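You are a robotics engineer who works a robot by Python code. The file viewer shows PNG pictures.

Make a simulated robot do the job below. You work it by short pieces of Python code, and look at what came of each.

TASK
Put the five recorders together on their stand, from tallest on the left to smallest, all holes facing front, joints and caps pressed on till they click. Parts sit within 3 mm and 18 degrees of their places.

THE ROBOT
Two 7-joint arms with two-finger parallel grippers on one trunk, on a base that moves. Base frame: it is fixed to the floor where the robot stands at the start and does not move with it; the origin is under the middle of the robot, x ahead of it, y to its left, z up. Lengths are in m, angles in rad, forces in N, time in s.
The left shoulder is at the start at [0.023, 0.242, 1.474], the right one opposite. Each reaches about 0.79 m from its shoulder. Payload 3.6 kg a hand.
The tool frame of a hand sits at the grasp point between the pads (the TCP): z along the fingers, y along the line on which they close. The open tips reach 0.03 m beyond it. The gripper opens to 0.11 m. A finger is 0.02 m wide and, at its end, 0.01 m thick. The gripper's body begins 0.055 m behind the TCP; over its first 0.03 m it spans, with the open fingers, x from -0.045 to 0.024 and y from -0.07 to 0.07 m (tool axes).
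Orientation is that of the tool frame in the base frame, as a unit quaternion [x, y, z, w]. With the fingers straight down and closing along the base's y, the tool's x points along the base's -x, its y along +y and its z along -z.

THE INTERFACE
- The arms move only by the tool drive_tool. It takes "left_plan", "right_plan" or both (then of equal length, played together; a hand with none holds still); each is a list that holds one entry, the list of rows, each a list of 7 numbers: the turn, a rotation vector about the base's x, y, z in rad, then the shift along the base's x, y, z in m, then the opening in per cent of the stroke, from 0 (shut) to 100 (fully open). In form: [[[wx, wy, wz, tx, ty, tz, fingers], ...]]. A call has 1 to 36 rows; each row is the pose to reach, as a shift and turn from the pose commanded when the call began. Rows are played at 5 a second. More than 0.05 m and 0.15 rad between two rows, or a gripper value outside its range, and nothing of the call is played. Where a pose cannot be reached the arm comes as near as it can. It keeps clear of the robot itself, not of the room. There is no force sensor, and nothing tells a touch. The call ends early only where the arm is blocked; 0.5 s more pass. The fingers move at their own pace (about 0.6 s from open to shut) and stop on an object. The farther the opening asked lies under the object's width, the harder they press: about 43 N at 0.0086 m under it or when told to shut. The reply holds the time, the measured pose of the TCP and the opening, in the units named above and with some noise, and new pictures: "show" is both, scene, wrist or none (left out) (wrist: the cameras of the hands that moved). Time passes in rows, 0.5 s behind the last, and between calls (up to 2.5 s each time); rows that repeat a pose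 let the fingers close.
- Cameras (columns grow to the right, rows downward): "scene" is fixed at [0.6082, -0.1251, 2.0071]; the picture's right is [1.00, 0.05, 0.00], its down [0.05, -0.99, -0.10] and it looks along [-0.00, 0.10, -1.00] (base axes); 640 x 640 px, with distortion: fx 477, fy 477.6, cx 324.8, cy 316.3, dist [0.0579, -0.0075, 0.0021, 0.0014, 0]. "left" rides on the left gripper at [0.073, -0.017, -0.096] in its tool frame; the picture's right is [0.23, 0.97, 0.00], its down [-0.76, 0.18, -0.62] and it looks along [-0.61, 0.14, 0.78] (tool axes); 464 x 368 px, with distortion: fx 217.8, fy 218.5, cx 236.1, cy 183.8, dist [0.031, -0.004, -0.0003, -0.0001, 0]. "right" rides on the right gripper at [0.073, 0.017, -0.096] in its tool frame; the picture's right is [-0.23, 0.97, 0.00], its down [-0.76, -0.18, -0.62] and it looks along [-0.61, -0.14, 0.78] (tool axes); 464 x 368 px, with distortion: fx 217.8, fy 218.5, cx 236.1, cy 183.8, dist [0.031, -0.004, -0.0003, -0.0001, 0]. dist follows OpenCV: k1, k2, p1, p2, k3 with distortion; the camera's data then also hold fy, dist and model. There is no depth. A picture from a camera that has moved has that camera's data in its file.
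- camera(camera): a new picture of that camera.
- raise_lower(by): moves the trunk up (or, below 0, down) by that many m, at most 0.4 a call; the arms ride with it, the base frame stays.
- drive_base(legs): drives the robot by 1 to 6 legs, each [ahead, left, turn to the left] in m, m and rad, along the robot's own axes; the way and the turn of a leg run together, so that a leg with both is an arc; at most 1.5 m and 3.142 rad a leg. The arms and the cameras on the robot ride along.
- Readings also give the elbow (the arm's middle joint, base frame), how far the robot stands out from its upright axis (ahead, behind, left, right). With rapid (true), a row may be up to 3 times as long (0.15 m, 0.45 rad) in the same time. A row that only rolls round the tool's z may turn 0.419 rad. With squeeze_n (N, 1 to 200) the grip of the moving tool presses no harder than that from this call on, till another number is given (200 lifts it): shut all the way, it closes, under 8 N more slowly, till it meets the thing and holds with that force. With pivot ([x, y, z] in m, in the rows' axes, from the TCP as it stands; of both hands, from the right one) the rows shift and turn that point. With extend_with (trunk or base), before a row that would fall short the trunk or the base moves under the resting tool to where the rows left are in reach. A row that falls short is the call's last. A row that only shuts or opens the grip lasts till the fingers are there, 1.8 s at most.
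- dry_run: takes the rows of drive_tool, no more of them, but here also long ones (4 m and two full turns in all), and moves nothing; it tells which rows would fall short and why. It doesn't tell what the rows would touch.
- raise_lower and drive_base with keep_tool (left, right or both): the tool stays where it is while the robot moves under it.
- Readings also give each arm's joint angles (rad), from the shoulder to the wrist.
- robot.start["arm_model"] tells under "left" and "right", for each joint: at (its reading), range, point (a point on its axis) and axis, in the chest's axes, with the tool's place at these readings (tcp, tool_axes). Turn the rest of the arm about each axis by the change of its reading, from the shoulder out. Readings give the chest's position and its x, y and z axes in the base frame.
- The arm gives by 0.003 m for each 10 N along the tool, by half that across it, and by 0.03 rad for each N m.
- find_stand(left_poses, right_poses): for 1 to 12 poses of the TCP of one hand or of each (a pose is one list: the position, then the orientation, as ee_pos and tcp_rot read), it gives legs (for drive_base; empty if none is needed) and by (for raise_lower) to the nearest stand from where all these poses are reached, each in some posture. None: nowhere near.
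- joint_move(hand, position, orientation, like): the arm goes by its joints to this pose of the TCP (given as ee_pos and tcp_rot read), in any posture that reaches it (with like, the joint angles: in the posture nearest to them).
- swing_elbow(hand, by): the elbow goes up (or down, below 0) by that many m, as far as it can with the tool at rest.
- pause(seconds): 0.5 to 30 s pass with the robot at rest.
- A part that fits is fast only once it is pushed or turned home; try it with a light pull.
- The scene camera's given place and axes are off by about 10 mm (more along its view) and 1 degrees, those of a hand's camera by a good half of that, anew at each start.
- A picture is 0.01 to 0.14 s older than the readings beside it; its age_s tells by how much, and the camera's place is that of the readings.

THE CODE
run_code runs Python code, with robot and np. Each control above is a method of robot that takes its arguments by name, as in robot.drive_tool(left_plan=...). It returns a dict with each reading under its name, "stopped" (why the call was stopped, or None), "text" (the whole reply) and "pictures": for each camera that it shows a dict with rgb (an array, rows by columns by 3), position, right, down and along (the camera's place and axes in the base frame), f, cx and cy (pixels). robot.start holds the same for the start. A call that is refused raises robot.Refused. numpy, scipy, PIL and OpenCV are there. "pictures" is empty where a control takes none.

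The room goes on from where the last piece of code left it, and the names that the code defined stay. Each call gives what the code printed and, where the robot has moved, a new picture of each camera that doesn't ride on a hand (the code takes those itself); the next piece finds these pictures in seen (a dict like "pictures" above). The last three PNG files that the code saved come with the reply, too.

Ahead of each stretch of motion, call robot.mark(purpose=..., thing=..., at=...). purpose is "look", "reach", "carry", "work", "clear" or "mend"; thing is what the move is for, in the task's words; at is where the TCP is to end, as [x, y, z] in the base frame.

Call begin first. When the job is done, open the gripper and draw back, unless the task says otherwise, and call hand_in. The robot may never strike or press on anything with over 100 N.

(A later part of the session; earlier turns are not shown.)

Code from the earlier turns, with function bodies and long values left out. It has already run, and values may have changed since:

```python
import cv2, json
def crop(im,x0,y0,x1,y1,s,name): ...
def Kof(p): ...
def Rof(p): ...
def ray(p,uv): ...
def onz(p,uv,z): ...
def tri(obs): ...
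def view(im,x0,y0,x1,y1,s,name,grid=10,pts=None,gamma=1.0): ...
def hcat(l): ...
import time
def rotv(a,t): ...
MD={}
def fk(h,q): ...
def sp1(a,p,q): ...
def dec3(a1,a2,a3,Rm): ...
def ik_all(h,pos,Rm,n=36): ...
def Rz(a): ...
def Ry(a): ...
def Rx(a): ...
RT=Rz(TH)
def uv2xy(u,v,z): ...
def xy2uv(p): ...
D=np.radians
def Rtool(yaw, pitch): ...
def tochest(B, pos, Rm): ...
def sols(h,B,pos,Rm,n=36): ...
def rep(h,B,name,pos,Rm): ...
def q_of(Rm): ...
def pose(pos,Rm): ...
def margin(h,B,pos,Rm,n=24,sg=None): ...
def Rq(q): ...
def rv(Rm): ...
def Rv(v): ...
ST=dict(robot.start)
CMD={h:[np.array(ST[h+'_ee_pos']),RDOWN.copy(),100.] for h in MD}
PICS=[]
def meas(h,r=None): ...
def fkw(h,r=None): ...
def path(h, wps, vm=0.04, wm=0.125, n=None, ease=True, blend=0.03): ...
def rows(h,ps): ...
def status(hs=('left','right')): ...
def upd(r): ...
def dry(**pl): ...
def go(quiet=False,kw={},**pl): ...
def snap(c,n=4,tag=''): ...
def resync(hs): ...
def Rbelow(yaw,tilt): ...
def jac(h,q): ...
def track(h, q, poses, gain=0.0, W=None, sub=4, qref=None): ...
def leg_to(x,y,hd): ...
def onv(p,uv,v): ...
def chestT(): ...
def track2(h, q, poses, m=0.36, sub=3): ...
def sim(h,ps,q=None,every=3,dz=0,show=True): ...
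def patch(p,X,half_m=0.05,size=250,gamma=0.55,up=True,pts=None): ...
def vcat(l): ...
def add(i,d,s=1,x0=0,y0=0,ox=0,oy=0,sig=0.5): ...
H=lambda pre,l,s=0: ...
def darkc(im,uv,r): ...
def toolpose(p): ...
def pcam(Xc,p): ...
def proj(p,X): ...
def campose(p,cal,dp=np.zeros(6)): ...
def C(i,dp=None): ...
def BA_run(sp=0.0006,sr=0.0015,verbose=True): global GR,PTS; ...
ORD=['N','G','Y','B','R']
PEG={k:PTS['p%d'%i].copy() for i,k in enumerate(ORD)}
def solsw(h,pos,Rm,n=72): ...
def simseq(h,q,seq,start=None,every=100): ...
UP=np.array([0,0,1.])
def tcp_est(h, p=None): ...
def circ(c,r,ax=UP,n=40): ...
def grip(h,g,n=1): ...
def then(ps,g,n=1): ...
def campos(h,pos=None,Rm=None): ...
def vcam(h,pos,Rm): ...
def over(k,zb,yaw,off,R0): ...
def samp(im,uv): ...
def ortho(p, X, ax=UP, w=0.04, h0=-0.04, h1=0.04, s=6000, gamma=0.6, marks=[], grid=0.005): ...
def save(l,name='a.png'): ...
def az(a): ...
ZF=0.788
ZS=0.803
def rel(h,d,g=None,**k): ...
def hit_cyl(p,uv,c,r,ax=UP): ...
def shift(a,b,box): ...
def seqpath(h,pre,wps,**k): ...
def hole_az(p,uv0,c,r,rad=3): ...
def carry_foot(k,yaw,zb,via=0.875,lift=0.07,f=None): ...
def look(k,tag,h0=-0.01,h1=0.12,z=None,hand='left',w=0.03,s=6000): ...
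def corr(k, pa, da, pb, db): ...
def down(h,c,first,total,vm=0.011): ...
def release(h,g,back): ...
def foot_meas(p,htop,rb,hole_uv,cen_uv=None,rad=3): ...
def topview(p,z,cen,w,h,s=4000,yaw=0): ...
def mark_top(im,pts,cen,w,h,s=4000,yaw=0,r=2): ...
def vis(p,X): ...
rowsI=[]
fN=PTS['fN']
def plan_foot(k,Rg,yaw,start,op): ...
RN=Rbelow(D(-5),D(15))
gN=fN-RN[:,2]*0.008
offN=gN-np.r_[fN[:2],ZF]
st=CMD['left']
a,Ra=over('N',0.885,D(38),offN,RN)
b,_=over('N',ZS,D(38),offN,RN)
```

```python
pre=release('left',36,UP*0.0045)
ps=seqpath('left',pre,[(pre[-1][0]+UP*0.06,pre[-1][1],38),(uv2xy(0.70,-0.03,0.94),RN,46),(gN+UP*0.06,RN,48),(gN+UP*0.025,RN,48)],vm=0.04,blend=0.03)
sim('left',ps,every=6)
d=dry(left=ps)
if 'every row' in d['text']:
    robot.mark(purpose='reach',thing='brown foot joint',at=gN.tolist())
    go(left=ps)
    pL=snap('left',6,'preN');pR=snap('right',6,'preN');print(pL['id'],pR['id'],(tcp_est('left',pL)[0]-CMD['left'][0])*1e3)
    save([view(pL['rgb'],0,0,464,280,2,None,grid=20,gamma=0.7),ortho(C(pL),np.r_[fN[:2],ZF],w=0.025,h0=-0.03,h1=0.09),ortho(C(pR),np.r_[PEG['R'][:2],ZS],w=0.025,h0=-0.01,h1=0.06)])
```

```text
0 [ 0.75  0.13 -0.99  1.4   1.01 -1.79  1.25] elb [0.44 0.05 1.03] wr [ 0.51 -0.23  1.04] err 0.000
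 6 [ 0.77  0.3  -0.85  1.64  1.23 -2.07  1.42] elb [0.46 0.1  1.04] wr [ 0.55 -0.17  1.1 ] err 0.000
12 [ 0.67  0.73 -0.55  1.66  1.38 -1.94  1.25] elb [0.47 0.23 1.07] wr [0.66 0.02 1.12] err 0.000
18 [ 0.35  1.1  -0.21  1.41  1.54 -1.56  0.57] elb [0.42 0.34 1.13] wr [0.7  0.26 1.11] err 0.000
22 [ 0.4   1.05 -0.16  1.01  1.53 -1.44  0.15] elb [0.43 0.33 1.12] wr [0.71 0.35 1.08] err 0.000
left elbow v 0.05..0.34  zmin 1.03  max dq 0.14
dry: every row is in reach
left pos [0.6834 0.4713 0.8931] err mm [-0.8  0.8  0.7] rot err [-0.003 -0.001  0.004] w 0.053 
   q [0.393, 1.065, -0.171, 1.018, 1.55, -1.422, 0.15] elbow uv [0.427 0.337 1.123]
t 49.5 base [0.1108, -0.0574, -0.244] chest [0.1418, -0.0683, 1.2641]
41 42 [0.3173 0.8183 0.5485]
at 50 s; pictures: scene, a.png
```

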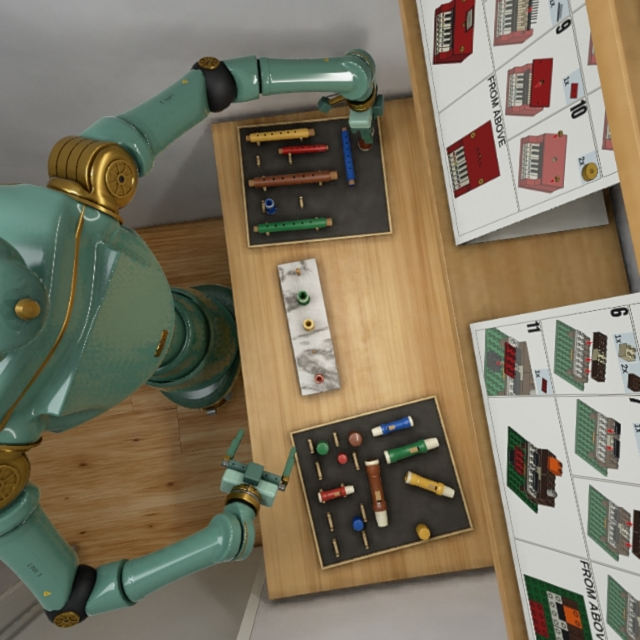

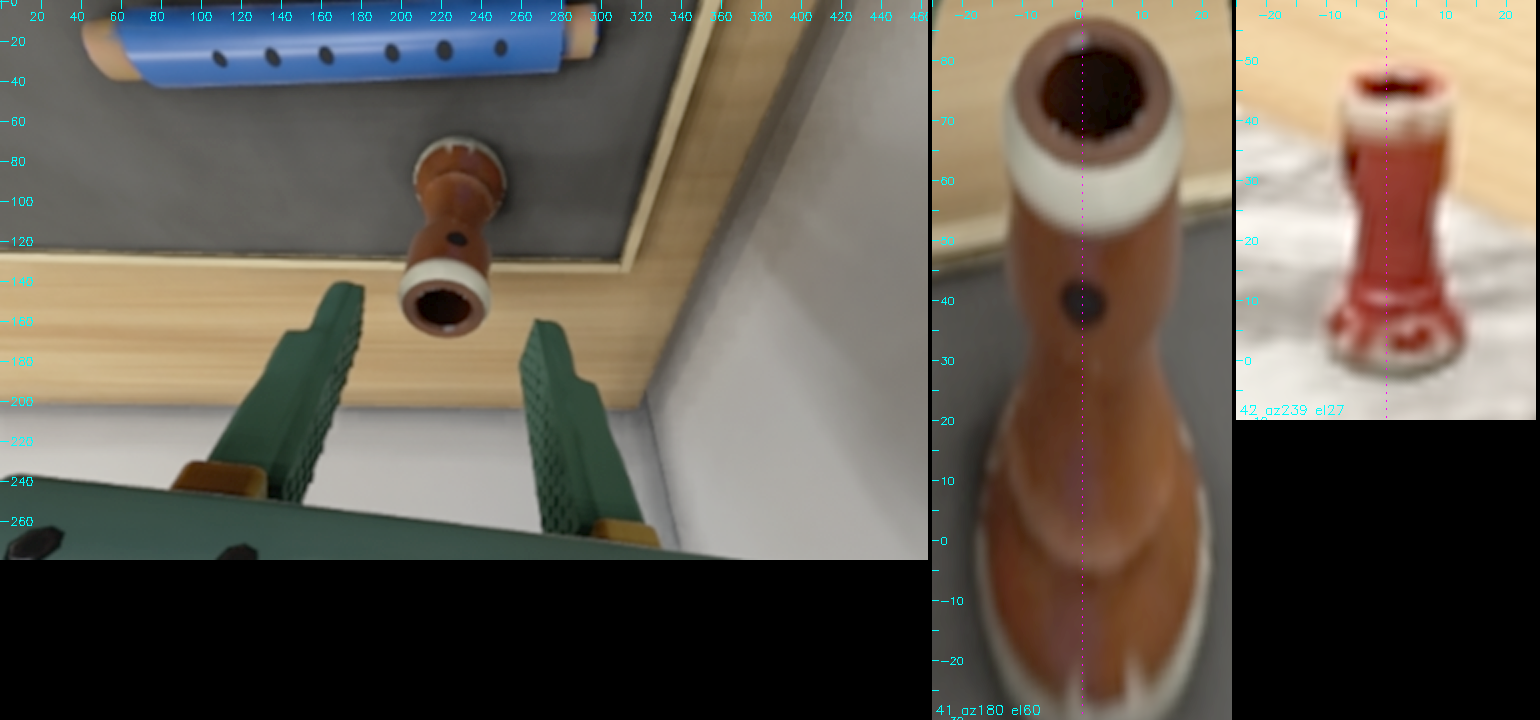

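```python
def aim(p,target,Rt=None):
    # command that brings the tool, as this picture places it, to the target
    h=p['cam'];t,Rm=toolpose(p);cp=p['cmd']
    return cp[0]+np.array(target)-t, (cp[1] if Rt is None else Rt@Rm.T@cp[1])
cN=onz(C(41),(221.6,152.7),ZF+0.073)[0];print(cN,fN)
tp,_=aim(PICS[41],cN-RN[:,2]*0.008)
go(left=then(then(path('left',[(tp,RN,48)],vm=0.02),48),0))
pL=snap('left',6,'gripN');print(pL['id'],(tcp_est('left',pL)[0]-CMD['left'][0])*1e3)
save([view(pL['rgb'],180,80,270,210,6,None,gamma=0.6,grid=5),ortho(C(pL),np.r_[cN[:2],ZF],w=0.025,h0=-0.03,h1=0.09,s=6000)])
```

```text
[0.6875 0.4687 0.861 ] [0.6863 0.4703 0.8597]
left pos [0.6855 0.4679 0.8697] err mm [ 1.3 -0.2  1.1] rot err [-0.005 -0.003  0.004] w 0.0276 
   q [0.414, 1.018, -0.188, 0.958, 1.506, -1.375, 0.105] elbow uv [0.432 0.324 1.109]
t 50.9 base [0.1108, -0.0574, -0.244] chest [0.1418, -0.0683, 1.2641]
43 [ 0.8185 -0.6834  0.8609]
at 51 s; pictures: scene, a.png
```

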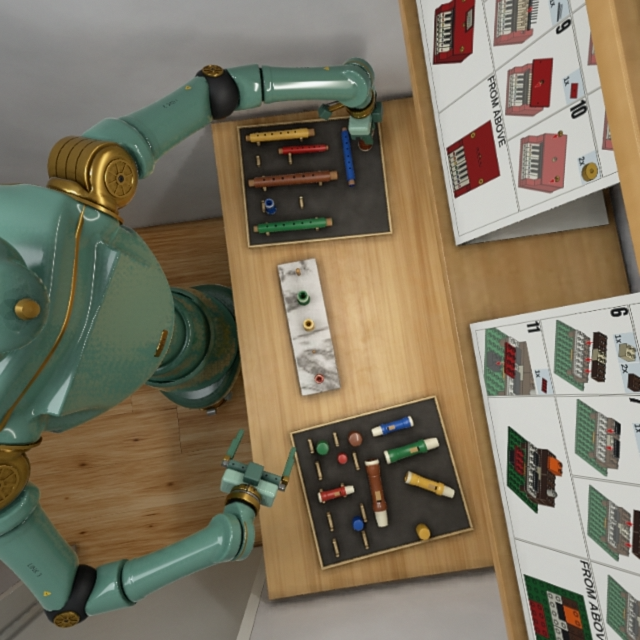

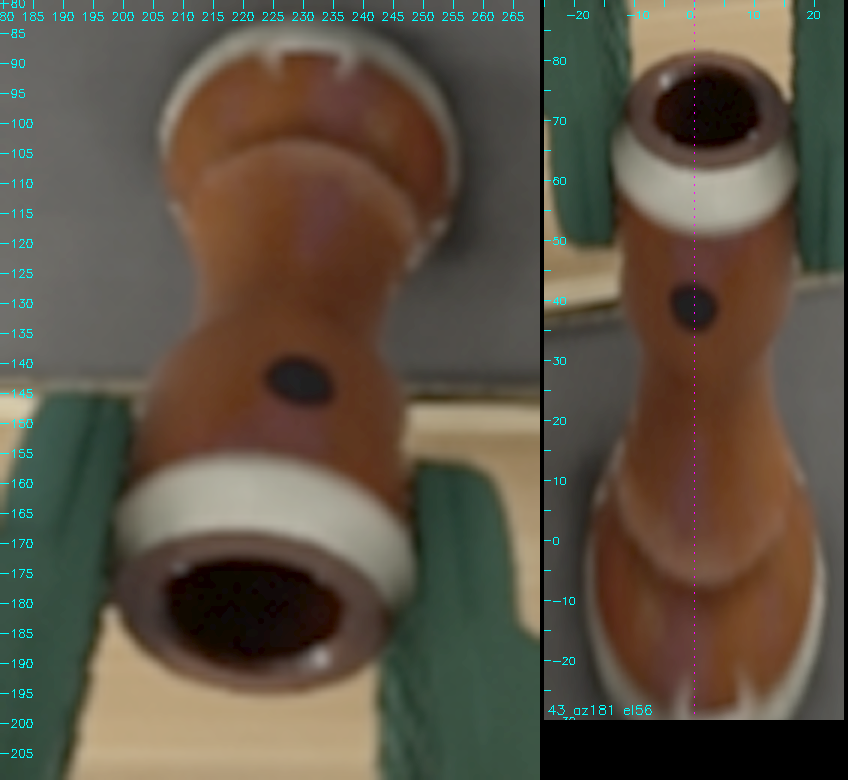

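```python
c,a,z,uv=foot_meas(43,ZF+0.0725,0.0135,(229.3,143),(221.6,180.8),rad=7);print(c,a,z)
g,R0=CMD['left'][0].copy(),CMD['left'][1].copy();off=toolpose(PICS[43])[0]-np.r_[c[:2],ZF];yaw=D(193-a)
a_,Ra=over('N',0.885,yaw,off,R0);b_,_=over('N',0.869,yaw,off,R0)
ps=path('left',[(g+UP*0.055,R0,0),(uv2xy(0.69,0.12,0.955),Rz(yaw*0.6)@R0,0),(a_,Ra,0),(b_,Ra,0)],blend=0.022)
for x in ps: x[2]=0
sim('left',ps,every=5)
d=dry(left=ps)
if 'every row' in d['text']:
    robot.mark(purpose='carry',thing='brown foot joint',at=ps[-1][0].tolist())
    go(left=ps);pL,pR=look('N','overN',h1=0.15,s=5000)
```

```text
[0.6861 0.4665 0.8605] 171.38375771273786 0.05479007021814872
 0 [ 0.4   1.05 -0.18  1.01  1.53 -1.41  0.14] elb [0.43 0.33 1.12] wr [0.71 0.35 1.07] err 0.000
 5 [ 0.33  1.14 -0.29  1.68  1.51 -1.63  1.03] elb [0.42 0.35 1.13] wr [0.66 0.19 1.13] err 0.000
10 [ 0.48  1.   -0.58  2.18  1.52 -2.09  1.99] elb [0.44 0.31 1.1 ] wr [0.54 0.05 1.15] err 0.000
13 [ 0.52  0.89 -0.76  2.3   1.53 -2.28  2.34] elb [0.44 0.28 1.08] wr [0.49 0.   1.13] err 0.000
left elbow v 0.28..0.35  zmin 1.08  max dq 0.22
dry: every row is in reach
left pos [0.5285 0.1066 0.9519] err mm [ 0.2 -0.3  2.1] rot err [ 0.001 -0.004 -0.002] w 0.0276 
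   q [0.539, 0.894, -0.778, 2.302, 1.532, -2.279, 2.356] elbow uv [0.444 0.279 1.081]
t 54.1 base [0.1108, -0.0574, -0.244] chest [0.1419, -0.0683, 1.2636]
pics 44 45 err [ 0.2685 -0.9835  1.2955]
at 54 s; pictures: scene, a.png
```

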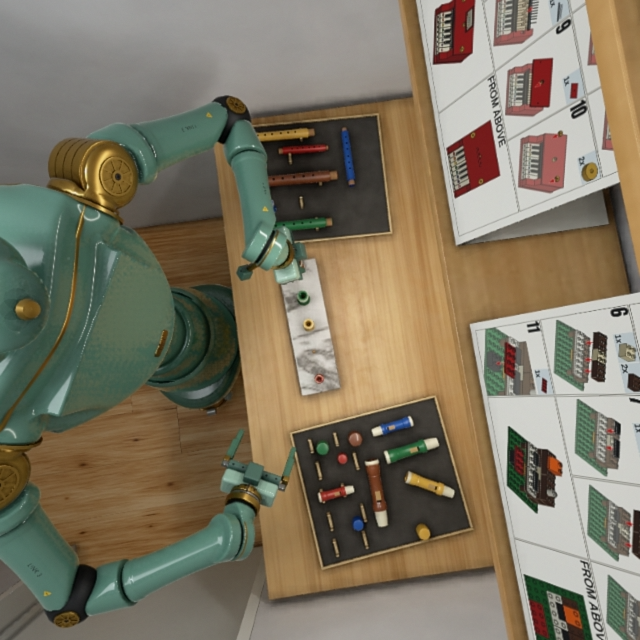

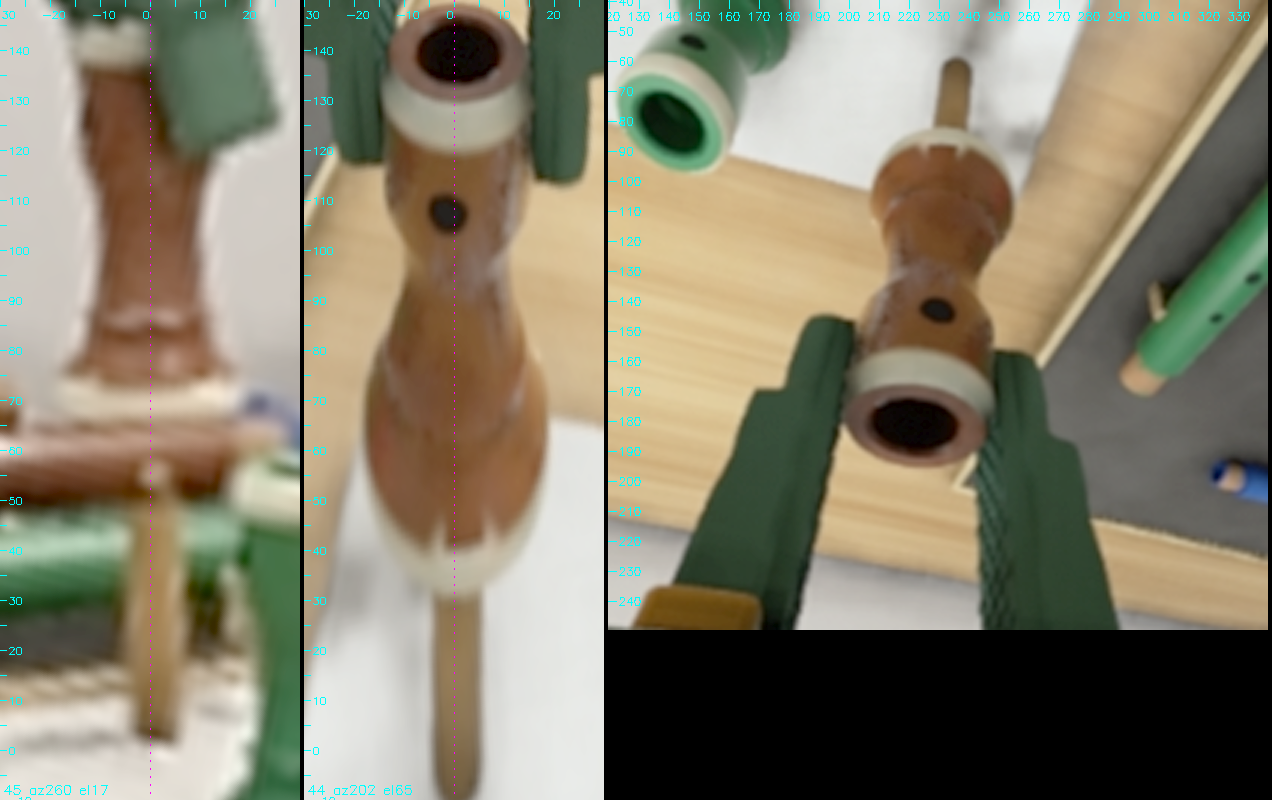

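```python
c=corr('N',pR,2.2,pL,0.1);print(c)
ps=down('left',c,0.008,0.0705,vm=0.013);ps=ps+[ps[-1]]
robot.mark(purpose='work',thing='brown foot joint',at=ps[-1][0].tolist())
go(left=ps);pL0=pL;pL,pR=look('N','setN',-0.04,0.09,s=6000)
print('foot in hand',shift(pL0['rgb'],pL['rgb'],(205,135,240,195)))
print(foot_meas(pL,ZS+0.0725,0.0135,(229.3,143),(221.6,180.8),rad=7))
```

```text
[0.0024 0.0008 0.    ]
left pos [0.5297 0.1066 0.8847] err mm [-1.  -1.2  5.4] rot err [-0.002 -0.008  0.007] w 0.0276 
   q [0.38, 0.833, -0.773, 2.164, 1.211, -2.042, 2.138] elbow uv [0.413 0.28  1.054]
t 55.8 base [0.1108, -0.0574, -0.244] chest [0.1408, -0.0682, 1.2651]
pics 46 47 err [-0.5131 -0.9118  5.3161]
foot in hand (array([0.4001, 0.0578]), 0.9881382370695349)
(array([0.5324, 0.1074, 0.8755]), np.float64(193.22576700232383), np.float64(0.06968102538057601), array([229.6438, 143.0392]))
at 56 s; pictures: scene, a.png
```

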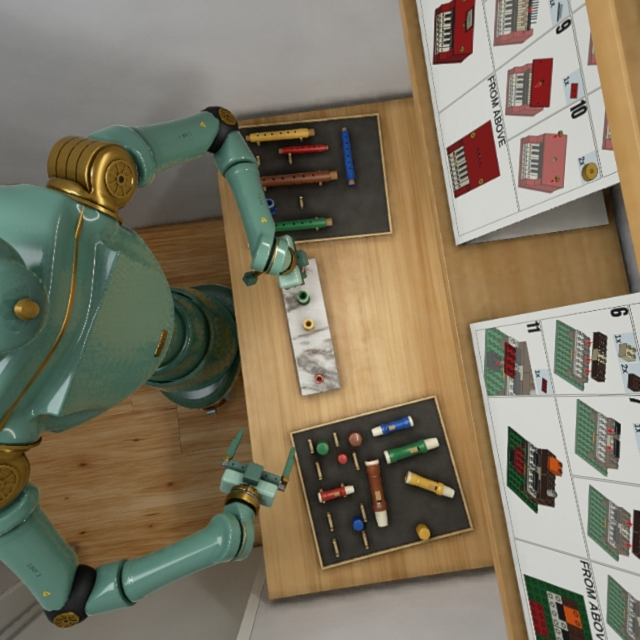

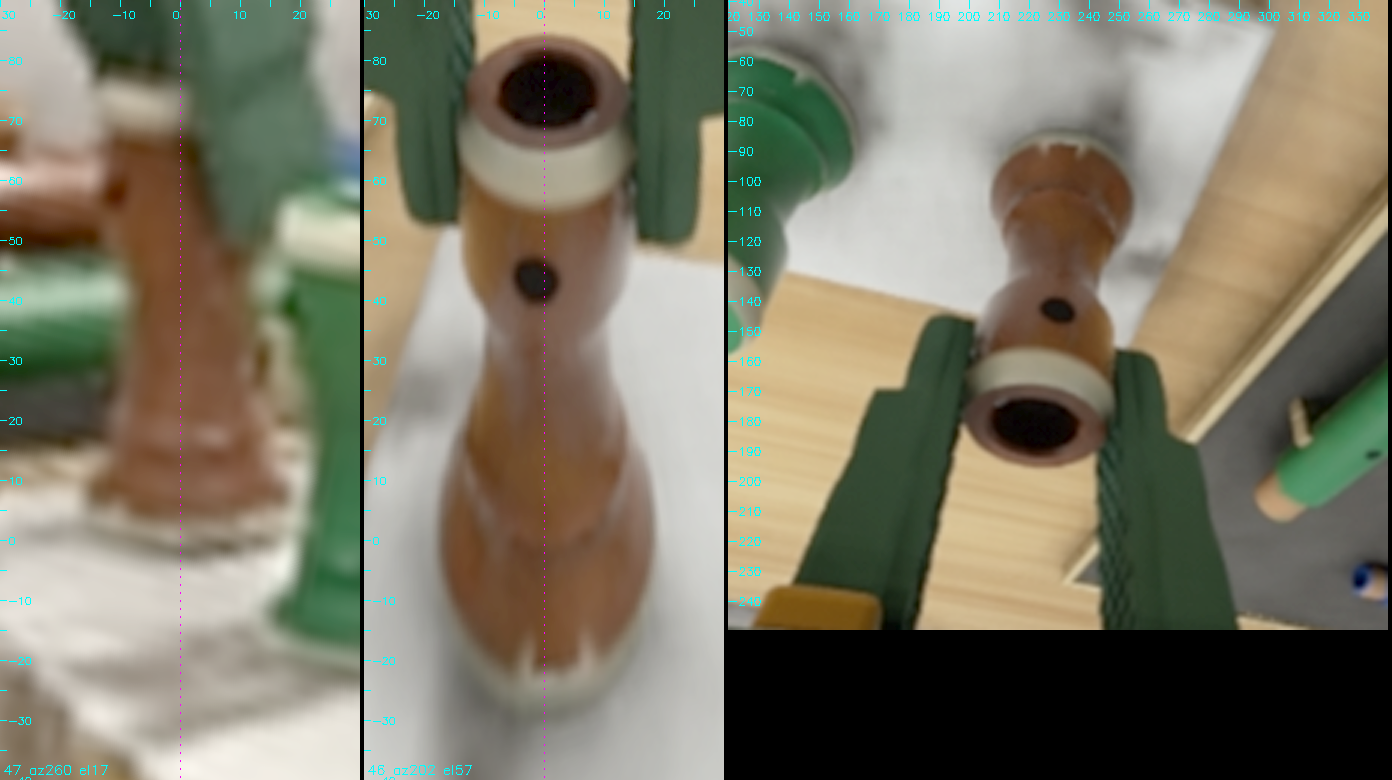

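```python
def unit(v): v=np.array(v,float);return v/np.linalg.norm(v)
GMASK={}
def tube_fit(ids,A,B,rA,rB,fr=(0.05,0.95),n=24,win=2.5,iters=4,verbose=True,fixr=False,prior=0.004,occl=None):
    # fit the two outline edges of a tapered tube between A and B
    A=np.array(A,float);B=np.array(B,float)
    for it in range(iters):
        ax=unit(B-A);e1=unit(np.cross(ax,UP if abs(ax[2])<0.9 else az(14.1)));e2=np.cross(ax,e1);rowsA=[];rhs=[];W=[];tag=[]
        for i in ids:
            p=C(i);im=p['rgb'].astype(np.float32)
            im=np.sqrt(im+4)
            for f in np.linspace(*fr,n):
                X=A+(B-A)*f;r=rA+(rB-rA)*f
                if not vis(PICS[i],X): continue
                v=X-p['position'];vp=v-ax*(v@ax);dist=np.linalg.norm(vp);rr=unit(np.cross(vp,ax));vn=vp/dist
                for sg in(-1,1):
                    nrm=sg*rr*np.sqrt(1-(r/dist)**2)-vn*r/dist;Q=X+nrm*r
                    u0,u1,u2=proj(p,[Q,Q+nrm*1e-4,Q+ax*1e-4]);tn=unit(u2-u0);nn=np.array([-tn[1],tn[0]]);sc=(u1-u0)@nn/1e-4
                    if sc<0: nn=-nn;sc=-sc
                    if p['cam']!='scene' and in_grip(p,u0): continue
                    w_=max(win*(0.6 if it>1 else 1),0);ts=np.arange(-w_-1,w_+1.01,0.2)
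                    pr=samp(im,u0+ts[:,None,None]*nn+np.array([-1,0,1.])[None,:,None]*tn).mean(1)
                    gmag=np.linalg.norm(pr[6:]-pr[:-6],axis=1);tc=ts[3:-3];j=gmag.argmax()
                    if j in(0,len(gmag)-1) or gmag[j]<0.5: continue
                    dd=0.5*(gmag[j-1]-gmag[j+1])/(gmag[j-1]-2*gmag[j]+gmag[j+1]);t=tc[j]+0.2*dd
                    rowsA.append(np.array([(1-f)*(nrm@e1),(1-f)*(nrm@e2),f*(nrm@e1),f*(nrm@e2),1-f,f]));rhs.append(t/sc);W.append(1/np.hypot(0.3/sc,0.0004));tag.append(i)
        M=np.array(rowsA);y=np.array(rhs);W=np.array(W);w=W.copy();pr=np.diag(1/np.array([prior]*4+[1e-6 if fixr else 0.002]*2))
        for k in range(5):
            x=np.linalg.lstsq(np.r_[M*w[:,None],pr],np.r_[y*w,np.zeros(6)],rcond=None)[0];res=(y-M@x);w=W/np.sqrt(1+(res*W/1.5)**2)
        A=A+x[0]*e1+x[1]*e2;B=B+x[2]*e1+x[3]*e2;rA+=x[4];rB+=x[5]
    if verbose:
        tag=np.array(tag);print('  ',{i:(int((tag==i).sum()),round(float(np.median(np.abs(res[tag==i])))*1e3,2)) for i in ids if (tag==i).any()})
    return A,B,rA,rB
def in_grip(p,u):
    # is the pixel covered by the gripper's own fingers or body?
    key=(p['cam'],round(p['width'],3))
    if key not in GMASK:
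        h=p['cam'];q=vcam(h,np.zeros(3),np.eye(3));m=np.zeros((368,464),np.uint8);w=p['width']/2
        for sg in(-1,1):
            for (z0,z1,t) in [(0.03,0.005,0.011),(0.006,-0.055,0.018)]:
                pts=np.array([[x,sg*y,z] for x in(-0.0105,0.0105) for y in(w,w+t) for z in(z0,z1)])
                cv2.fillConvexPoly(m,cv2.convexHull(proj(q,pts).round().astype(np.int32)),1)
        e=proj(q,[[0.024,y,-0.055] for y in np.linspace(-0.075,0.075,9)])
        cv2.fillPoly(m,[np.r_[e,[[e[-1,0]+200,500],[e[0,0]-200,500]]].round().astype(np.int32)],1)
        GMASK[key]=cv2.dilate(m,np.ones((5,5),np.uint8))
    x,y=int(round(u[0])),int(round(u[1]))
    return not(2<=x<462 and 2<=y<366) or GMASK[key][y,x]>0
MID={}
def s2w(uv,z): return onz(C(2),uv,z)[0]
init={'N':((254,182.3),(329.5,175),0.808,0.0115,0.013),'G':((258,228.2),(325.5,221.7),0.8075,0.0105,0.012),'Y':((249.5,137.5),(308,132),0.806,0.0095,0.0105),'B':((344,130),(351,179),0.797,0.008,0.0095),'R':((325,147),(282,150.3),0.796,0.007,0.008)}
for k,(a,b,z,ra,rb) in init.items():
    ids=[0,2,3,6,9,12,15,16,25,34,36,41,43,44,46,10]
    A,B,ra,rb=tube_fit(ids,s2w(a,z),s2w(b,z),ra,rb)
    MID[k]=dict(A=A,B=B,rA=ra,rB=rb);ax=unit(B-A)
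    print(k,A,B,'r %.1f %.1f'%(ra*1e3,rb*1e3),'yaw %.1f pitch %.2f'%(np.degrees(np.arctan2(ax[1],ax[0])),np.degrees(np.arcsin(ax[2]))),'len %.1f'%(np.linalg.norm(B-A)*1e3))
l=[]
for k,ii in [('N',(3,0,2)),('G',(3,10,2)),('Y',(3,0,2)),('B',(41,12,2)),('R',(6,12,2))]:
    m=MID[k]
    for i in ii: l.append(ortho(C(i),m['A'],m['B']-m['A'],w=0.016,h0=-0.025,h1=0.22,s=3700))
save(l)
```

```text
{0: (46, 0.39), 2: (48, 0.38), 3: (42, 0.38), 6: (35, 0.19), 9: (18, 0.17), 12: (31, 0.18), 15: (10, 0.27), 16: (4, 0.11), 34: (19, 0.27), 36: (16, 0.27), 44: (24, 1.18), 46: (12, 0.36), 10: (27, 1.46)}
N [0.4007 0.3396 0.8076] [0.5958 0.3695 0.8092] r 12.9 13.5 yaw 8.7 pitch 0.46 len 197.4
   {0: (30, 0.43), 2: (48, 0.33), 3: (47, 0.66), 6: (30, 0.31), 9: (2, 0.08), 12: (16, 0.58), 15: (1, 0.61), 16: (2, 0.31), 25: (46, 0.68), 36: (1, 0.1), 44: (47, 0.4), 46: (34, 0.41), 10: (35, 3.72)}
G [0.419  0.218  0.8074] [0.5919 0.2456 0.806 ] r 11.3 13.1 yaw 9.1 pitch -0.48 len 175.1
   {0: (47, 0.4), 2: (48, 0.48), 3: (47, 0.35), 6: (35, 0.22), 9: (20, 0.07), 12: (10, 0.79), 34: (3, 1.59), 44: (1, 0.14), 10: (46, 4.02)}
Y [0.3808 0.4599 0.8055] [0.533  0.4838 0.8054] r 10.8 12.1 yaw 8.9 pitch -0.02 len 154.1
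   {2: (48, 0.54), 3: (31, 1.22), 6: (48, 0.78), 9: (48, 0.31), 12: (34, 0.4), 15: (45, 0.19), 16: (46, 0.23), 34: (24, 0.15), 36: (36, 0.28), 41: (2, 0.56), 43: (48, 0.2), 44: (32, 0.62), 46: (41, 0.97), 10: (43, 0.54)}
B [0.6276 0.4986 0.7972] [0.6521 0.3664 0.7965] r 9.4 10.4 yaw -79.5 pitch -0.30 len 134.4
   {0: (24, 0.24), 2: (40, 0.63), 3: (26, 0.13), 6: (47, 0.15), 9: (40, 0.14), 12: (34, 0.17), 34: (15, 1.02), 36: (14, 0.16), 44: (21, 0.3), 46: (19, 0.84), 10: (44, 3.4)}
R [0.5793 0.4531 0.7956] [0.4663 0.4381 0.7962] r 6.1 6.6 yaw -172.4 pitch 0.31 len 114.0
at 56 s; pictures: a.png
```

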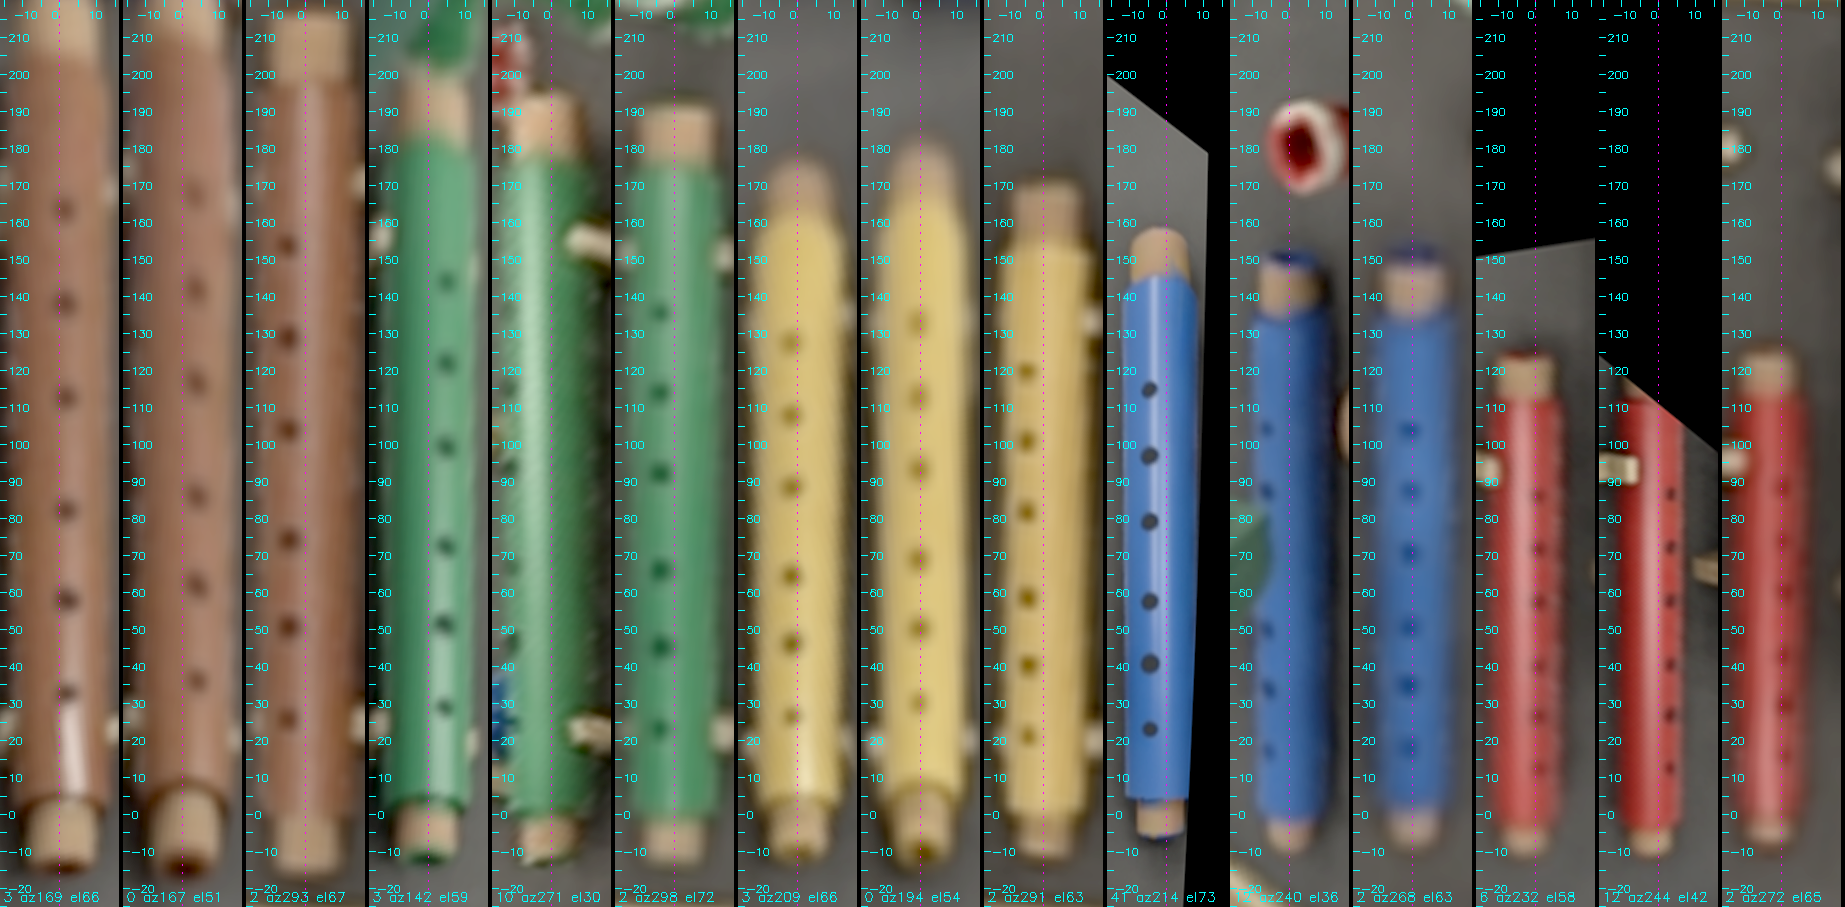

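```python
q=vcam('left',np.zeros(3),np.eye(3))
for uv in [(4,237),(395,283),(409,300)]:
    d=ray(q,uv)[0];print(q['position']+d*(0.0227-q['position'][0])/d[0])
MID['R']=dict(A=np.array([0.5793,0.4515,0.796]),B=np.array([0.4663,0.4365,0.7965]),rA=0.0075,rB=0.0085)
FH={'N':0.0725,'G':0.065,'Y':0.0575,'B':0.0505,'R':0.043}
TEN={'N':0.015,'G':0.013,'Y':0.0115,'B':0.010,'R':0.008}
def mid_grasp(k,s,tilt,roll,depth,m=None):
    m=m or MID[k];ax=unit(m['B']-m['A']);G=m['A']+ax*s
    z=-unit(UP-ax*(UP@ax));z=rotv(ax,roll)@z
    R0=np.c_[ax,np.cross(z,ax),z];Rg=R0@Ry(-tilt)
    return G-Rg[:,2]*depth,Rg
def mid_place(k,g,Rg,gap,m=None,holes=UP):
    m=m or MID[k];ax=unit(m['B']-m['A']);hz=unit(holes-ax*(holes@ax))
    F0=np.c_[ax,hz,np.cross(ax,hz)];fr=-az(14.1);F1=np.c_[UP,fr,np.cross(UP,fr)];T=F1@F0.T
    A1=np.r_[PEG[k][:2],ZS+FH[k]+gap]
    return A1+T@(g-m['A']),T@Rg
GP={'N':(0.043,D(15),0,0.017),'G':(0.043,D(15),0,0.017),'Y':(0.043,D(15),D(10),0.020),'B':(0.035,D(12),0,0.023),'R':(0.028,D(12),0,0.024)}
for k in ORD:
    g,Rg=mid_grasp(k,*GP[k]);p1,R1=mid_place(k,g,Rg,0);print(k,xy2uv(g),xy2uv(Rg[:,2]),xy2uv(Rg[:,0]),'|',xy2uv(p1),R1[:,2],R1[:,0])
class FakeChest:
    def __init__(s,z,b=None):
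        b=b or ST['robot x, y, heading'];f=(1.4747-z)/0.21;R_=Rz(b[2])
        s.d={'chest position':list(np.array([b[0],b[1],z])+R_@np.array([0.003+0.029*f,0,0])),'chest axes':(R_@Ry(0.0088+0.078*f)).T.tolist()}
    def __enter__(s): s.o={k:ST[k] for k in s.d};ST.update(s.d)
    def __exit__(s,*a): ST.update(s.o)
def nearest(h,pos,Rm,q0,pen=None):
    o=solsw(h,pos,Rm,72);return min(o,key=lambda t:np.sum((t[0]-q0)**2))[0]
def mid_seq(order,st):
    seq=[]
    for k in order:
        g,Rg=mid_grasp(k,*GP[k]);p1,R1=mid_place(k,g,Rg,0)
        seq+=[('pick'+k,[(g+UP*0.10,Rg,40),(g,Rg,40)]),('put'+k,[(g+UP*0.08,Rg,0),(p1+UP*0.06,R1,0),(p1,R1,0)]),('back',[(p1-R1[:,2]*0.05,R1,40)])]
    return seq
st=[CMD['left'][0]+UP*0.06,CMD['left'][1],40]
for z in [1.33,1.38]:
    with FakeChest(z):
        print('chest',z);q0=nearest('left',st[0],st[1],np.array(ST['left_joint angles']))
        s1,e1=plan_foot('B',Rbelow(D(5),D(8)),D(12),[st[0]-UP*0.07,st[1]],40)
        simseq('left',q0,s1+[('up',[(e1[0]+UP*0.07,e1[1],40)])]+mid_seq('RBNGY',None),start=st)
```

```text
[ 0.0227 -0.0545 -0.0569]
[ 0.0227  0.0541 -0.0568]
[ 0.0227  0.0555 -0.0617]
N [0.5044 0.2568 0.8244] [-0.2508  0.0091 -0.968 ] [ 0.9673 -0.0353 -0.251 ] | [0.5239 0.005  0.9229] [ 0.9368  0.2353 -0.2588] [0.251  0.0631 0.9659]
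G [0.5    0.1342 0.8235] [-0.2668  0.0081 -0.9637] [ 0.9633 -0.0291 -0.267 ] | [ 0.5279 -0.0627  0.9154] [ 0.9368  0.2353 -0.2588] [0.251  0.0631 0.9659]
Y [0.5083 0.3755 0.8245] [-0.2535  0.1762 -0.9512] [ 0.9668  0.0131 -0.2552] | [ 0.5297 -0.1338  0.9087] [ 0.8817  0.3944 -0.2588] [0.2363 0.1057 0.9659]
B [0.7097 0.3323 0.8194] [ 0.0011  0.213  -0.977 ] [-0.0052 -0.977  -0.213 ] | [ 0.5302 -0.199   0.8933] [ 0.9487  0.2383 -0.2079] [0.2016 0.0507 0.9781]
R [0.6208 0.3368 0.8196] [ 0.2033 -0.0115 -0.9791] [-0.9775  0.0553 -0.2036] | [ 0.5326 -0.2668  0.879 ] [ 0.9487  0.2383 -0.2079] [0.2016 0.0507 0.9781]
chest 1.33
pickB    n 9 -0.15  1.28 -0.69  1.99  0.92 -1.04  1.47 | elb [0.36 0.39 1.22] v 0.29..0.40 zmin 1.12 marg j4 0.26 err 0.000
putB     n16  0.68  0.17 -0.99  1.28  1.03 -1.82  1.96 | elb [0.43 0.07 1.08] v 0.07..0.40 zmin 1.08 marg j4 0.27 err 0.000
up       n 4  0.71  0.19 -0.92  1.49  1.22 -2.14  2.15 | elb [0.44 0.07 1.09] v 0.07..0.07 zmin 1.09 marg j2 0.58 err 0.000
pickR    n18 -0.05  1.18 -0.51  1.27  1.44 -0.80  0.51 | elb [0.37 0.38 1.19] v 0.09..0.40 zmin 1.09 marg j4 0.57 err 0.000
putR     n30  0.75 -0.26 -1.85  0.69  0.30 -1.97 -0.29 | elb [ 0.36 -0.05  1.1 ] v -0.05..0.40 zmin 1.05 marg j2 0.14 err 0.000
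back     n 3  0.66 -0.25 -1.74  0.83  0.24 -2.16 -0.28 | elb [ 0.34 -0.04  1.08] v -0.05..-0.04 zmin 1.08 marg j2 0.15 err 0.000
pickB    n22  0.76  0.85 -1.10  0.50  1.57 -1.17 -3.00 | elb [0.47 0.26 1.16] v -0.01..0.34 zmin 1.07 marg j7 0.00 err 0.129
putB     n23  0.37  0.02 -1.20  1.19 -0.47 -1.86 -0.72 | elb [0.33 0.06 1.03] v 0.06..0.36 zmin 1.03 marg j7 0.00 err 0.119
back     n 3  0.28 -0.01 -1.21  1.29 -0.50 -1.97 -0.72 | elb [0.3  0.06 1.03] v 0.06..0.06 zmin 1.03 marg j2 0.39 err 0.000
pickN    n17 -0.11  1.13 -0.48  1.56  1.61 -1.40 -2.20 | elb [0.36 0.38 1.18] v 0.08..0.40 zmin 1.02 marg j4 0.24 err 0.000
putN     n18 -0.07  0.57 -0.90  1.92 -0.59 -1.69 -0.91 | elb [0.28 0.27 1.05] v 0.27..0.40 zmin 1.05 marg j4 0.14 err 0.000
back     n 3 -0.16  0.54 -0.94  2.01 -0.65 -1.78 -0.90 | elb [0.26 0.27 1.05] v 0.27..0.27 zmin 1.05 marg j4 0.51 err 0.000
pickG    n17  0.01  0.78 -0.38  1.66  1.48 -1.84 -1.84 | elb [0.34 0.31 1.1 ] v 0.28..0.35 zmin 1.06 marg j4 0.17 err 0.000
putG     n18  0.13  0.42 -1.06  1.76 -0.49 -1.81 -0.87 | elb [0.31 0.21 1.04] v 0.21..0.34 zmin 1.04 marg j4 0.23 err 0.000
back     n 3  0.04  0.39 -1.09  1.85 -0.54 -1.92 -0.87 | elb [0.28 0.21 1.03] v 0.21..0.21 zmin 1.03 marg j4 0.67 err 0.000
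pickY    n17 -0.26  1.16 -0.31  1.36  1.56 -1.41 -2.37 | elb [0.34 0.39 1.2 ] v 0.22..0.40 zmin 1.04 marg j4 0.17 err 0.000
putY     n18 -1.15  2.57  0.57  1.99  2.40 -2.86  1.90 | elb [0.54 0.16 1.4 ] v 0.16..0.41 zmin 1.21 marg j1 0.00 err 0.504
back     n 3 -1.15  2.57  0.60  2.06  2.56 -2.86  2.06 | elb [0.54 0.16 1.4 ] v 0.16..0.16 zmin 1.40 marg j1 0.00 err 0.511
chest 1.38
pickB    n 9 -0.07  1.14 -0.80  1.80  0.87 -0.98  1.38 | elb [0.35 0.38 1.23] v 0.28..0.39 zmin 1.16 marg j4 0.42 err 0.000
putB     n16  0.66  0.10 -1.02  1.04  0.91 -1.58  1.81 | elb [0.41 0.05 1.13] v 0.05..0.39 zmin 1.13 marg j4 0.43 err 0.000
up       n 4  0.67  0.16 -0.94  1.31  1.06 -1.91  1.98 | elb [0.42 0.07 1.14] v 0.06..0.07 zmin 1.13 marg j2 0.51 err 0.000
pickR    n18  0.11  1.02 -0.65  1.00  1.46 -0.74  0.33 | elb [0.37 0.35 1.2 ] v 0.09..0.39 zmin 1.13 marg j2 0.61 err 0.000
putR     n30  0.86 -0.27 -2.16  0.78  0.60 -2.02 -0.13 | elb [ 0.37 -0.06  1.17] v -0.06..0.39 zmin 1.12 marg j2 0.00 err 0.109
back     n 3  0.52 -0.40 -2.23  0.03  0.39 -1.63 -0.28 | elb [ 0.27 -0.05  1.12] v -0.06..-0.05 zmin 1.12 marg j2 0.00 err 0.139
pickB    n22 -1.15 -0.40 -2.57  0.03 -2.86  2.86 -3.00 | elb [-0.07  0.12  1.3 ] v 0.12..0.12 zmin 1.30 marg j1 0.00 err 1.384
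putB     n23 -1.15 -0.40 -2.57  0.03 -2.86  2.86 -3.00 | elb [-0.07  0.12  1.3 ] v 0.12..0.12 zmin 1.30 marg j1 0.00 err 1.377
back     n 3 -1.15 -0.40 -2.57  0.03 -2.86  2.86 -3.00 | elb [-0.07  0.12  1.3 ] v 0.12..0.12 zmin 1.30 marg j1 0.00 err 1.133
pickN    n17 -1.15 -0.40 -2.57  0.03 -2.86  2.86 -3.00 | elb [-0.07  0.12  1.3 ] v 0.12..0.12 zmin 1.30 marg j1 0.00 err 1.149
putN     n18 -1.15 -0.40 -2.57  0.03 -2.86  2.86 -3.00 | elb [-0.07  0.12  1.3 ] v 0.12..0.12 zmin 1.30 marg j1 0.00 err 1.141
back     n 3 -1.15 -0.40 -2.57  0.03 -2.86  2.86 -3.00 | elb [-0.07  0.12  1.3 ] v 0.12..0.12 zmin 1.30 marg j1 0.00 err 1.038
pickG    n17 -1.15 -0.40 -2.57  0.03 -2.86  2.86 -3.00 | elb [-0.07  0.12  1.3 ] v 0.12..0.12 zmin 1.30 marg j1 0.00 err 1.158
putG     n18 -1.15 -0.40 -2.57  0.03 -2.86  2.86 -3.00 | elb [-0.07  0.12  1.3 ] v 0.12..0.12 zmin 1.30 marg j1 0.00 err 1.150
back     n 3 -1.15 -0.40 -2.57  0.03 -2.86  2.86 -3.00 | elb [-0.07  0.12  1.3 ] v 0.12..0.12 zmin 1.30 marg j1 0.00 err 1.067
pickY    n17 -1.15 -0.40 -2.57  0.03 -2.86  2.86 -3.00 | elb [-0.07  0.12  1.3 ] v 0.12..0.12 zmin 1.30 marg j1 0.00 err 1.148
putY     n18 -1.15 -0.40 -2.57  0.03 -2.86  2.86 -3.00 | elb [-0.07  0.12  1.3 ] v 0.12..0.12 zmin 1.30 marg j1 0.00 err 1.140
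back     n 3 -1.15 -0.40 -2.57  0.03 -2.86  2.86 -3.00 | elb [-0.07  0.12  1.3 ] v 0.12..0.12 zmin 1.30 marg j1 0.00 err 1.087
at 56 s; pictures: none, as the robot has not moved
```

```python
def seq_poses(h,seq,start):
    s=CMD[h];CMD[h]=start;out=[]
    try:
        for name,wps in seq:
            ps=path(h,wps,ease=False);out+=[(name,p_) for p_ in ps];CMD[h]=ps[-1]
    finally: CMD[h]=s
    return out
def score(h,q,poses):
    c,Cm=chestT();Q=track2(h,q,[(Cm.T@(p_[0]-c),Cm.T@p_[1]) for n_,p_ in poses],sub=1)
    F=[fk(h,x) for x in Q];E=np.array([xy2uv(Cm@f[2][3]+c) for f in F]);er=np.array([np.linalg.norm(Cm@f[0]+c-p_[0])+0.1*np.linalg.norm(rv(Cm@f[1]@p_[1].T)) for f,(n_,p_) in zip(F,poses)])
    rng=MD[h]['rng'];mg=np.minimum(Q-rng[:,0],rng[:,1]-Q);i,j=np.unravel_index(mg.argmin(),mg.shape)
    return dict(vmax=E[:,1].max(),vmin=E[:,1].min(),zmin=E[:,2].min(),mg=mg.min(),at='%s j%d'%(poses[i][0],j+1),err=er.max(),errat=poses[er.argmax()][0],q4=Q[:,3].min(),Q=Q,E=E)
def mid_seq(order):
    seq=[]
    for k in order:
        g,Rg=mid_grasp(k,*GP[k]);p1,R1=mid_place(k,g,Rg,0)
        seq+=[('pick'+k,[(g+UP*0.08,Rg,40),(g,Rg,40)]),('put'+k,[(g+UP*0.06,Rg,0),(p1+UP*0.05,R1,0),(p1,R1,0)]),('back'+k,[(p1-R1[:,2]*0.045,R1,40)])]
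    return seq
GP['B']=(0.045,D(12),0,0.023)
s1,e1=plan_foot('B',Rbelow(D(5),D(5)),D(12),[st[0]-UP*0.07,st[1]],40)
poses=seq_poses('left',s1+[('up',[(e1[0]+UP*0.07,e1[1],40)])]+mid_seq('RBNGY'),st)
t0=time.time()
for (u,v,hd) in [(0.098,-0.077,-14),(0.098,-0.15,-14),(0.098,-0.15,-25),(0.098,-0.12,-8),(0.098,-0.19,-22)]:
  for z in [1.22,1.265,1.31]:
    xy=uv2xy(u,v,0)
    with FakeChest(z,[xy[0],xy[1],D(hd)]):
        o=[(q,e) for q,e in solsw('left',st[0],st[1],24) if -2.6<q[5]<0 and q[1]>0.1 and q[1]<1.3 and q[0]<1.5]
        if not o: print(u,v,hd,z,'none');continue
        q0=min(o,key=lambda t:t[1][2])[0];r=score('left',q0,poses)
        print(u,v,hd,z,'vmax %.2f zmin %.2f mg %.2f %s err %.3f %s q4 %.2f'%(r['vmax'],r['zmin'],r['mg'],r['at'],r['err'],r['errat'],r['q4']))
print(time.time()-t0)
```

```text
0.098 -0.077 -14 1.22 vmax 0.41 zmin 0.93 mg 0.00 putR j6 err 0.399 backY q4 1.18
0.098 -0.077 -14 1.265 vmax 0.42 zmin 0.96 mg 0.00 pickB j7 err 0.099 pickB q4 1.00
0.098 -0.077 -14 1.31 vmax 0.40 zmin 1.00 mg 0.00 pickB j7 err 0.485 backY q4 0.74
0.098 -0.15 -14 1.22 vmax 0.34 zmin 0.91 mg 0.00 putR j6 err 0.116 pickB q4 0.98
0.098 -0.15 -14 1.265 vmax 0.35 zmin 0.95 mg 0.00 pickB j7 err 0.128 pickB q4 0.75
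0.098 -0.15 -14 1.31 vmax 0.35 zmin 1.00 mg 0.00 pickB j7 err 0.150 pickB q4 0.51
0.098 -0.15 -25 1.22 none
0.098 -0.15 -25 1.265 vmax 0.29 zmin 0.97 mg 0.00 pickB j7 err 0.135 pickB q4 0.89
0.098 -0.15 -25 1.31 vmax 0.31 zmin 1.01 mg 0.00 pickB j7 err 0.146 pickB q4 0.61
0.098 -0.12 -8 1.22 vmax 0.39 zmin 0.91 mg 0.00 putB j2 err 0.418 backY q4 0.97
0.098 -0.12 -8 1.265 vmax 0.39 zmin 0.96 mg 0.00 pickB j7 err 0.459 backY q4 0.74
0.098 -0.12 -8 1.31 vmax 0.39 zmin 1.00 mg 0.00 pickB j7 err 0.142 pickB q4 0.55
0.098 -0.19 -22 1.22 none
0.098 -0.19 -22 1.265 vmax 0.27 zmin 0.97 mg 0.00 pickB j7 err 0.150 pickB q4 0.65
0.098 -0.19 -22 1.31 vmax 0.28 zmin 1.01 mg 0.00 pickB j7 err 0.159 pickB q4 0.51
4.939952850341797
at 56 s; pictures: none, as the robot has not moved
```

```python
def jmid(h,qa,qb,fs):
    c,Cm=chestT();return [Cm@fk(h,qa+(qb-qa)*f)[1] for f in fs]
def mid_plan(k,qg):
    # from the grasp posture qg: lift, turn upright through joint space, hover, place
    g,Rg=mid_grasp(k,*GP[k]);p1,R1=mid_place(k,g,Rg,0)
    o=[(q,e) for q,e in solsw('left',p1+UP*0.04,R1,36) if q[5]<0 and q[0]<1.4 and q[1]<1.2 and q[2]<0]
    if not o: return None
    qb=min(o,key=lambda t:t[1][2]+0.3*max(0,-2.2-t[0][5]))[0]
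    a=g+UP*0.055;b=p1+UP*0.04;fs=[0.2,0.4,0.6,0.8];Rs=jmid('left',qg,qb,fs)
    return [(a,Rg,0)]+[(a+(b-a)*f+UP*0.04*np.sin(np.pi*f)+RT[:,0]*0.03*np.sin(np.pi*f),Rm,0) for f,Rm in zip(fs,Rs)]+[(b,R1,0),(p1,R1,0)]
def item_eval(k):
    g,Rg=mid_grasp(k,*GP[k]);out=[]
    for q,e in solsw('left',g,Rg,36):
        if not(-2.55<q[5]<0) or q[0]>1.4 or q[1]>1.4 or xy2uv(e)[1]>0.38 or q[1]<-0.1: continue
        w=mid_plan(k,q)
        if w is None: continue
        r=score('left',q,seq_poses('left',[('put',w)],[g,Rg,0]));r['q']=q;out.append(r)
    ok=[r for r in out if r['err']<0.004]
    if not ok: return '%s: --'%k+' '*24
    r=min(ok,key=lambda r:r['vmax']-0.2*min(r['mg'],0.3))
    return '%s: v%.2f m%.2f %s q4 %.2f  '%(k,r['vmax'],r['mg'],r['at'][-2:],r['q4'])
for (u,v,hd) in [(0.098,-0.077,-14),(0.098,-0.11,-20),(0.098,-0.15,-20)]:
  for z in [1.265,1.31,1.36]:
    xy=uv2xy(u,v,0)
    with FakeChest(z,[xy[0],xy[1],D(hd)]): print(u,v,hd,z,' '.join(item_eval(k) for k in ORD))
```

```text
0.098 -0.077 -14 1.265 N: v0.36 m0.05 j4 q4 1.90   G: v0.34 m0.14 j4 q4 2.00   Y: v0.12 m0.23 j7 q4 1.70   B: v0.10 m0.24 j2 q4 1.13   R: v0.09 m0.16 j2 q4 1.14  
0.098 -0.077 -14 1.31 N: v0.26 m0.18 j6 q4 1.76   G: v0.31 m0.24 j6 q4 1.84   Y: v0.13 m0.22 j2 q4 1.53   B: v0.13 m0.30 j2 q4 0.94   R: v0.10 m0.16 j2 q4 0.86  
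0.098 -0.077 -14 1.36 N: v0.25 m0.35 j2 q4 1.58   G: v0.20 m0.28 j2 q4 1.62   Y: v0.13 m0.22 j2 q4 1.28   B: --                         R: --                        
0.098 -0.11 -20 1.265 N: v0.27 m0.14 j4 q4 1.87   G: v0.31 m0.02 j4 q4 2.04   Y: v0.12 m0.30 j6 q4 1.63   B: v0.09 m0.28 j2 q4 1.13   R: v0.08 m0.21 j2 q4 1.40  
0.098 -0.11 -20 1.31 N: v0.26 m0.19 j2 q4 1.74   G: v0.28 m0.19 j4 q4 1.90   Y: v0.13 m0.30 j7 q4 1.50   B: v0.10 m0.27 j2 q4 0.94   R: v0.08 m0.19 j2 q4 1.17  
0.098 -0.11 -20 1.36 N: v0.24 m0.36 j7 q4 1.57   G: v0.20 m0.27 j2 q4 1.72   Y: v0.12 m0.26 j2 q4 1.32   B: --                         R: v0.11 m0.24 j2 q4 0.82  
0.098 -0.15 -20 1.265 N: v0.26 m0.11 j4 q4 1.78   G: v0.27 m0.02 j4 q4 2.01   Y: v0.12 m0.32 j6 q4 1.50   B: v0.07 m0.27 j2 q4 1.00   R: v0.08 m0.28 j2 q4 1.43  
0.098 -0.15 -20 1.31 N: v0.25 m0.25 j2 q4 1.65   G: v0.24 m0.17 j4 q4 1.87   Y: v0.12 m0.34 j2 q4 1.36   B: v0.09 m0.26 j2 q4 0.78   R: v0.09 m0.25 j2 q4 1.28  
0.098 -0.15 -20 1.36 N: v0.23 m0.30 j7 q4 1.48   G: v0.18 m0.31 j6 q4 1.69   Y: v0.11 m0.33 j2 q4 1.17   B: --                         R: v0.12 m0.29 j2 q4 1.04
at 56 s; pictures: none, as the robot has not moved
```

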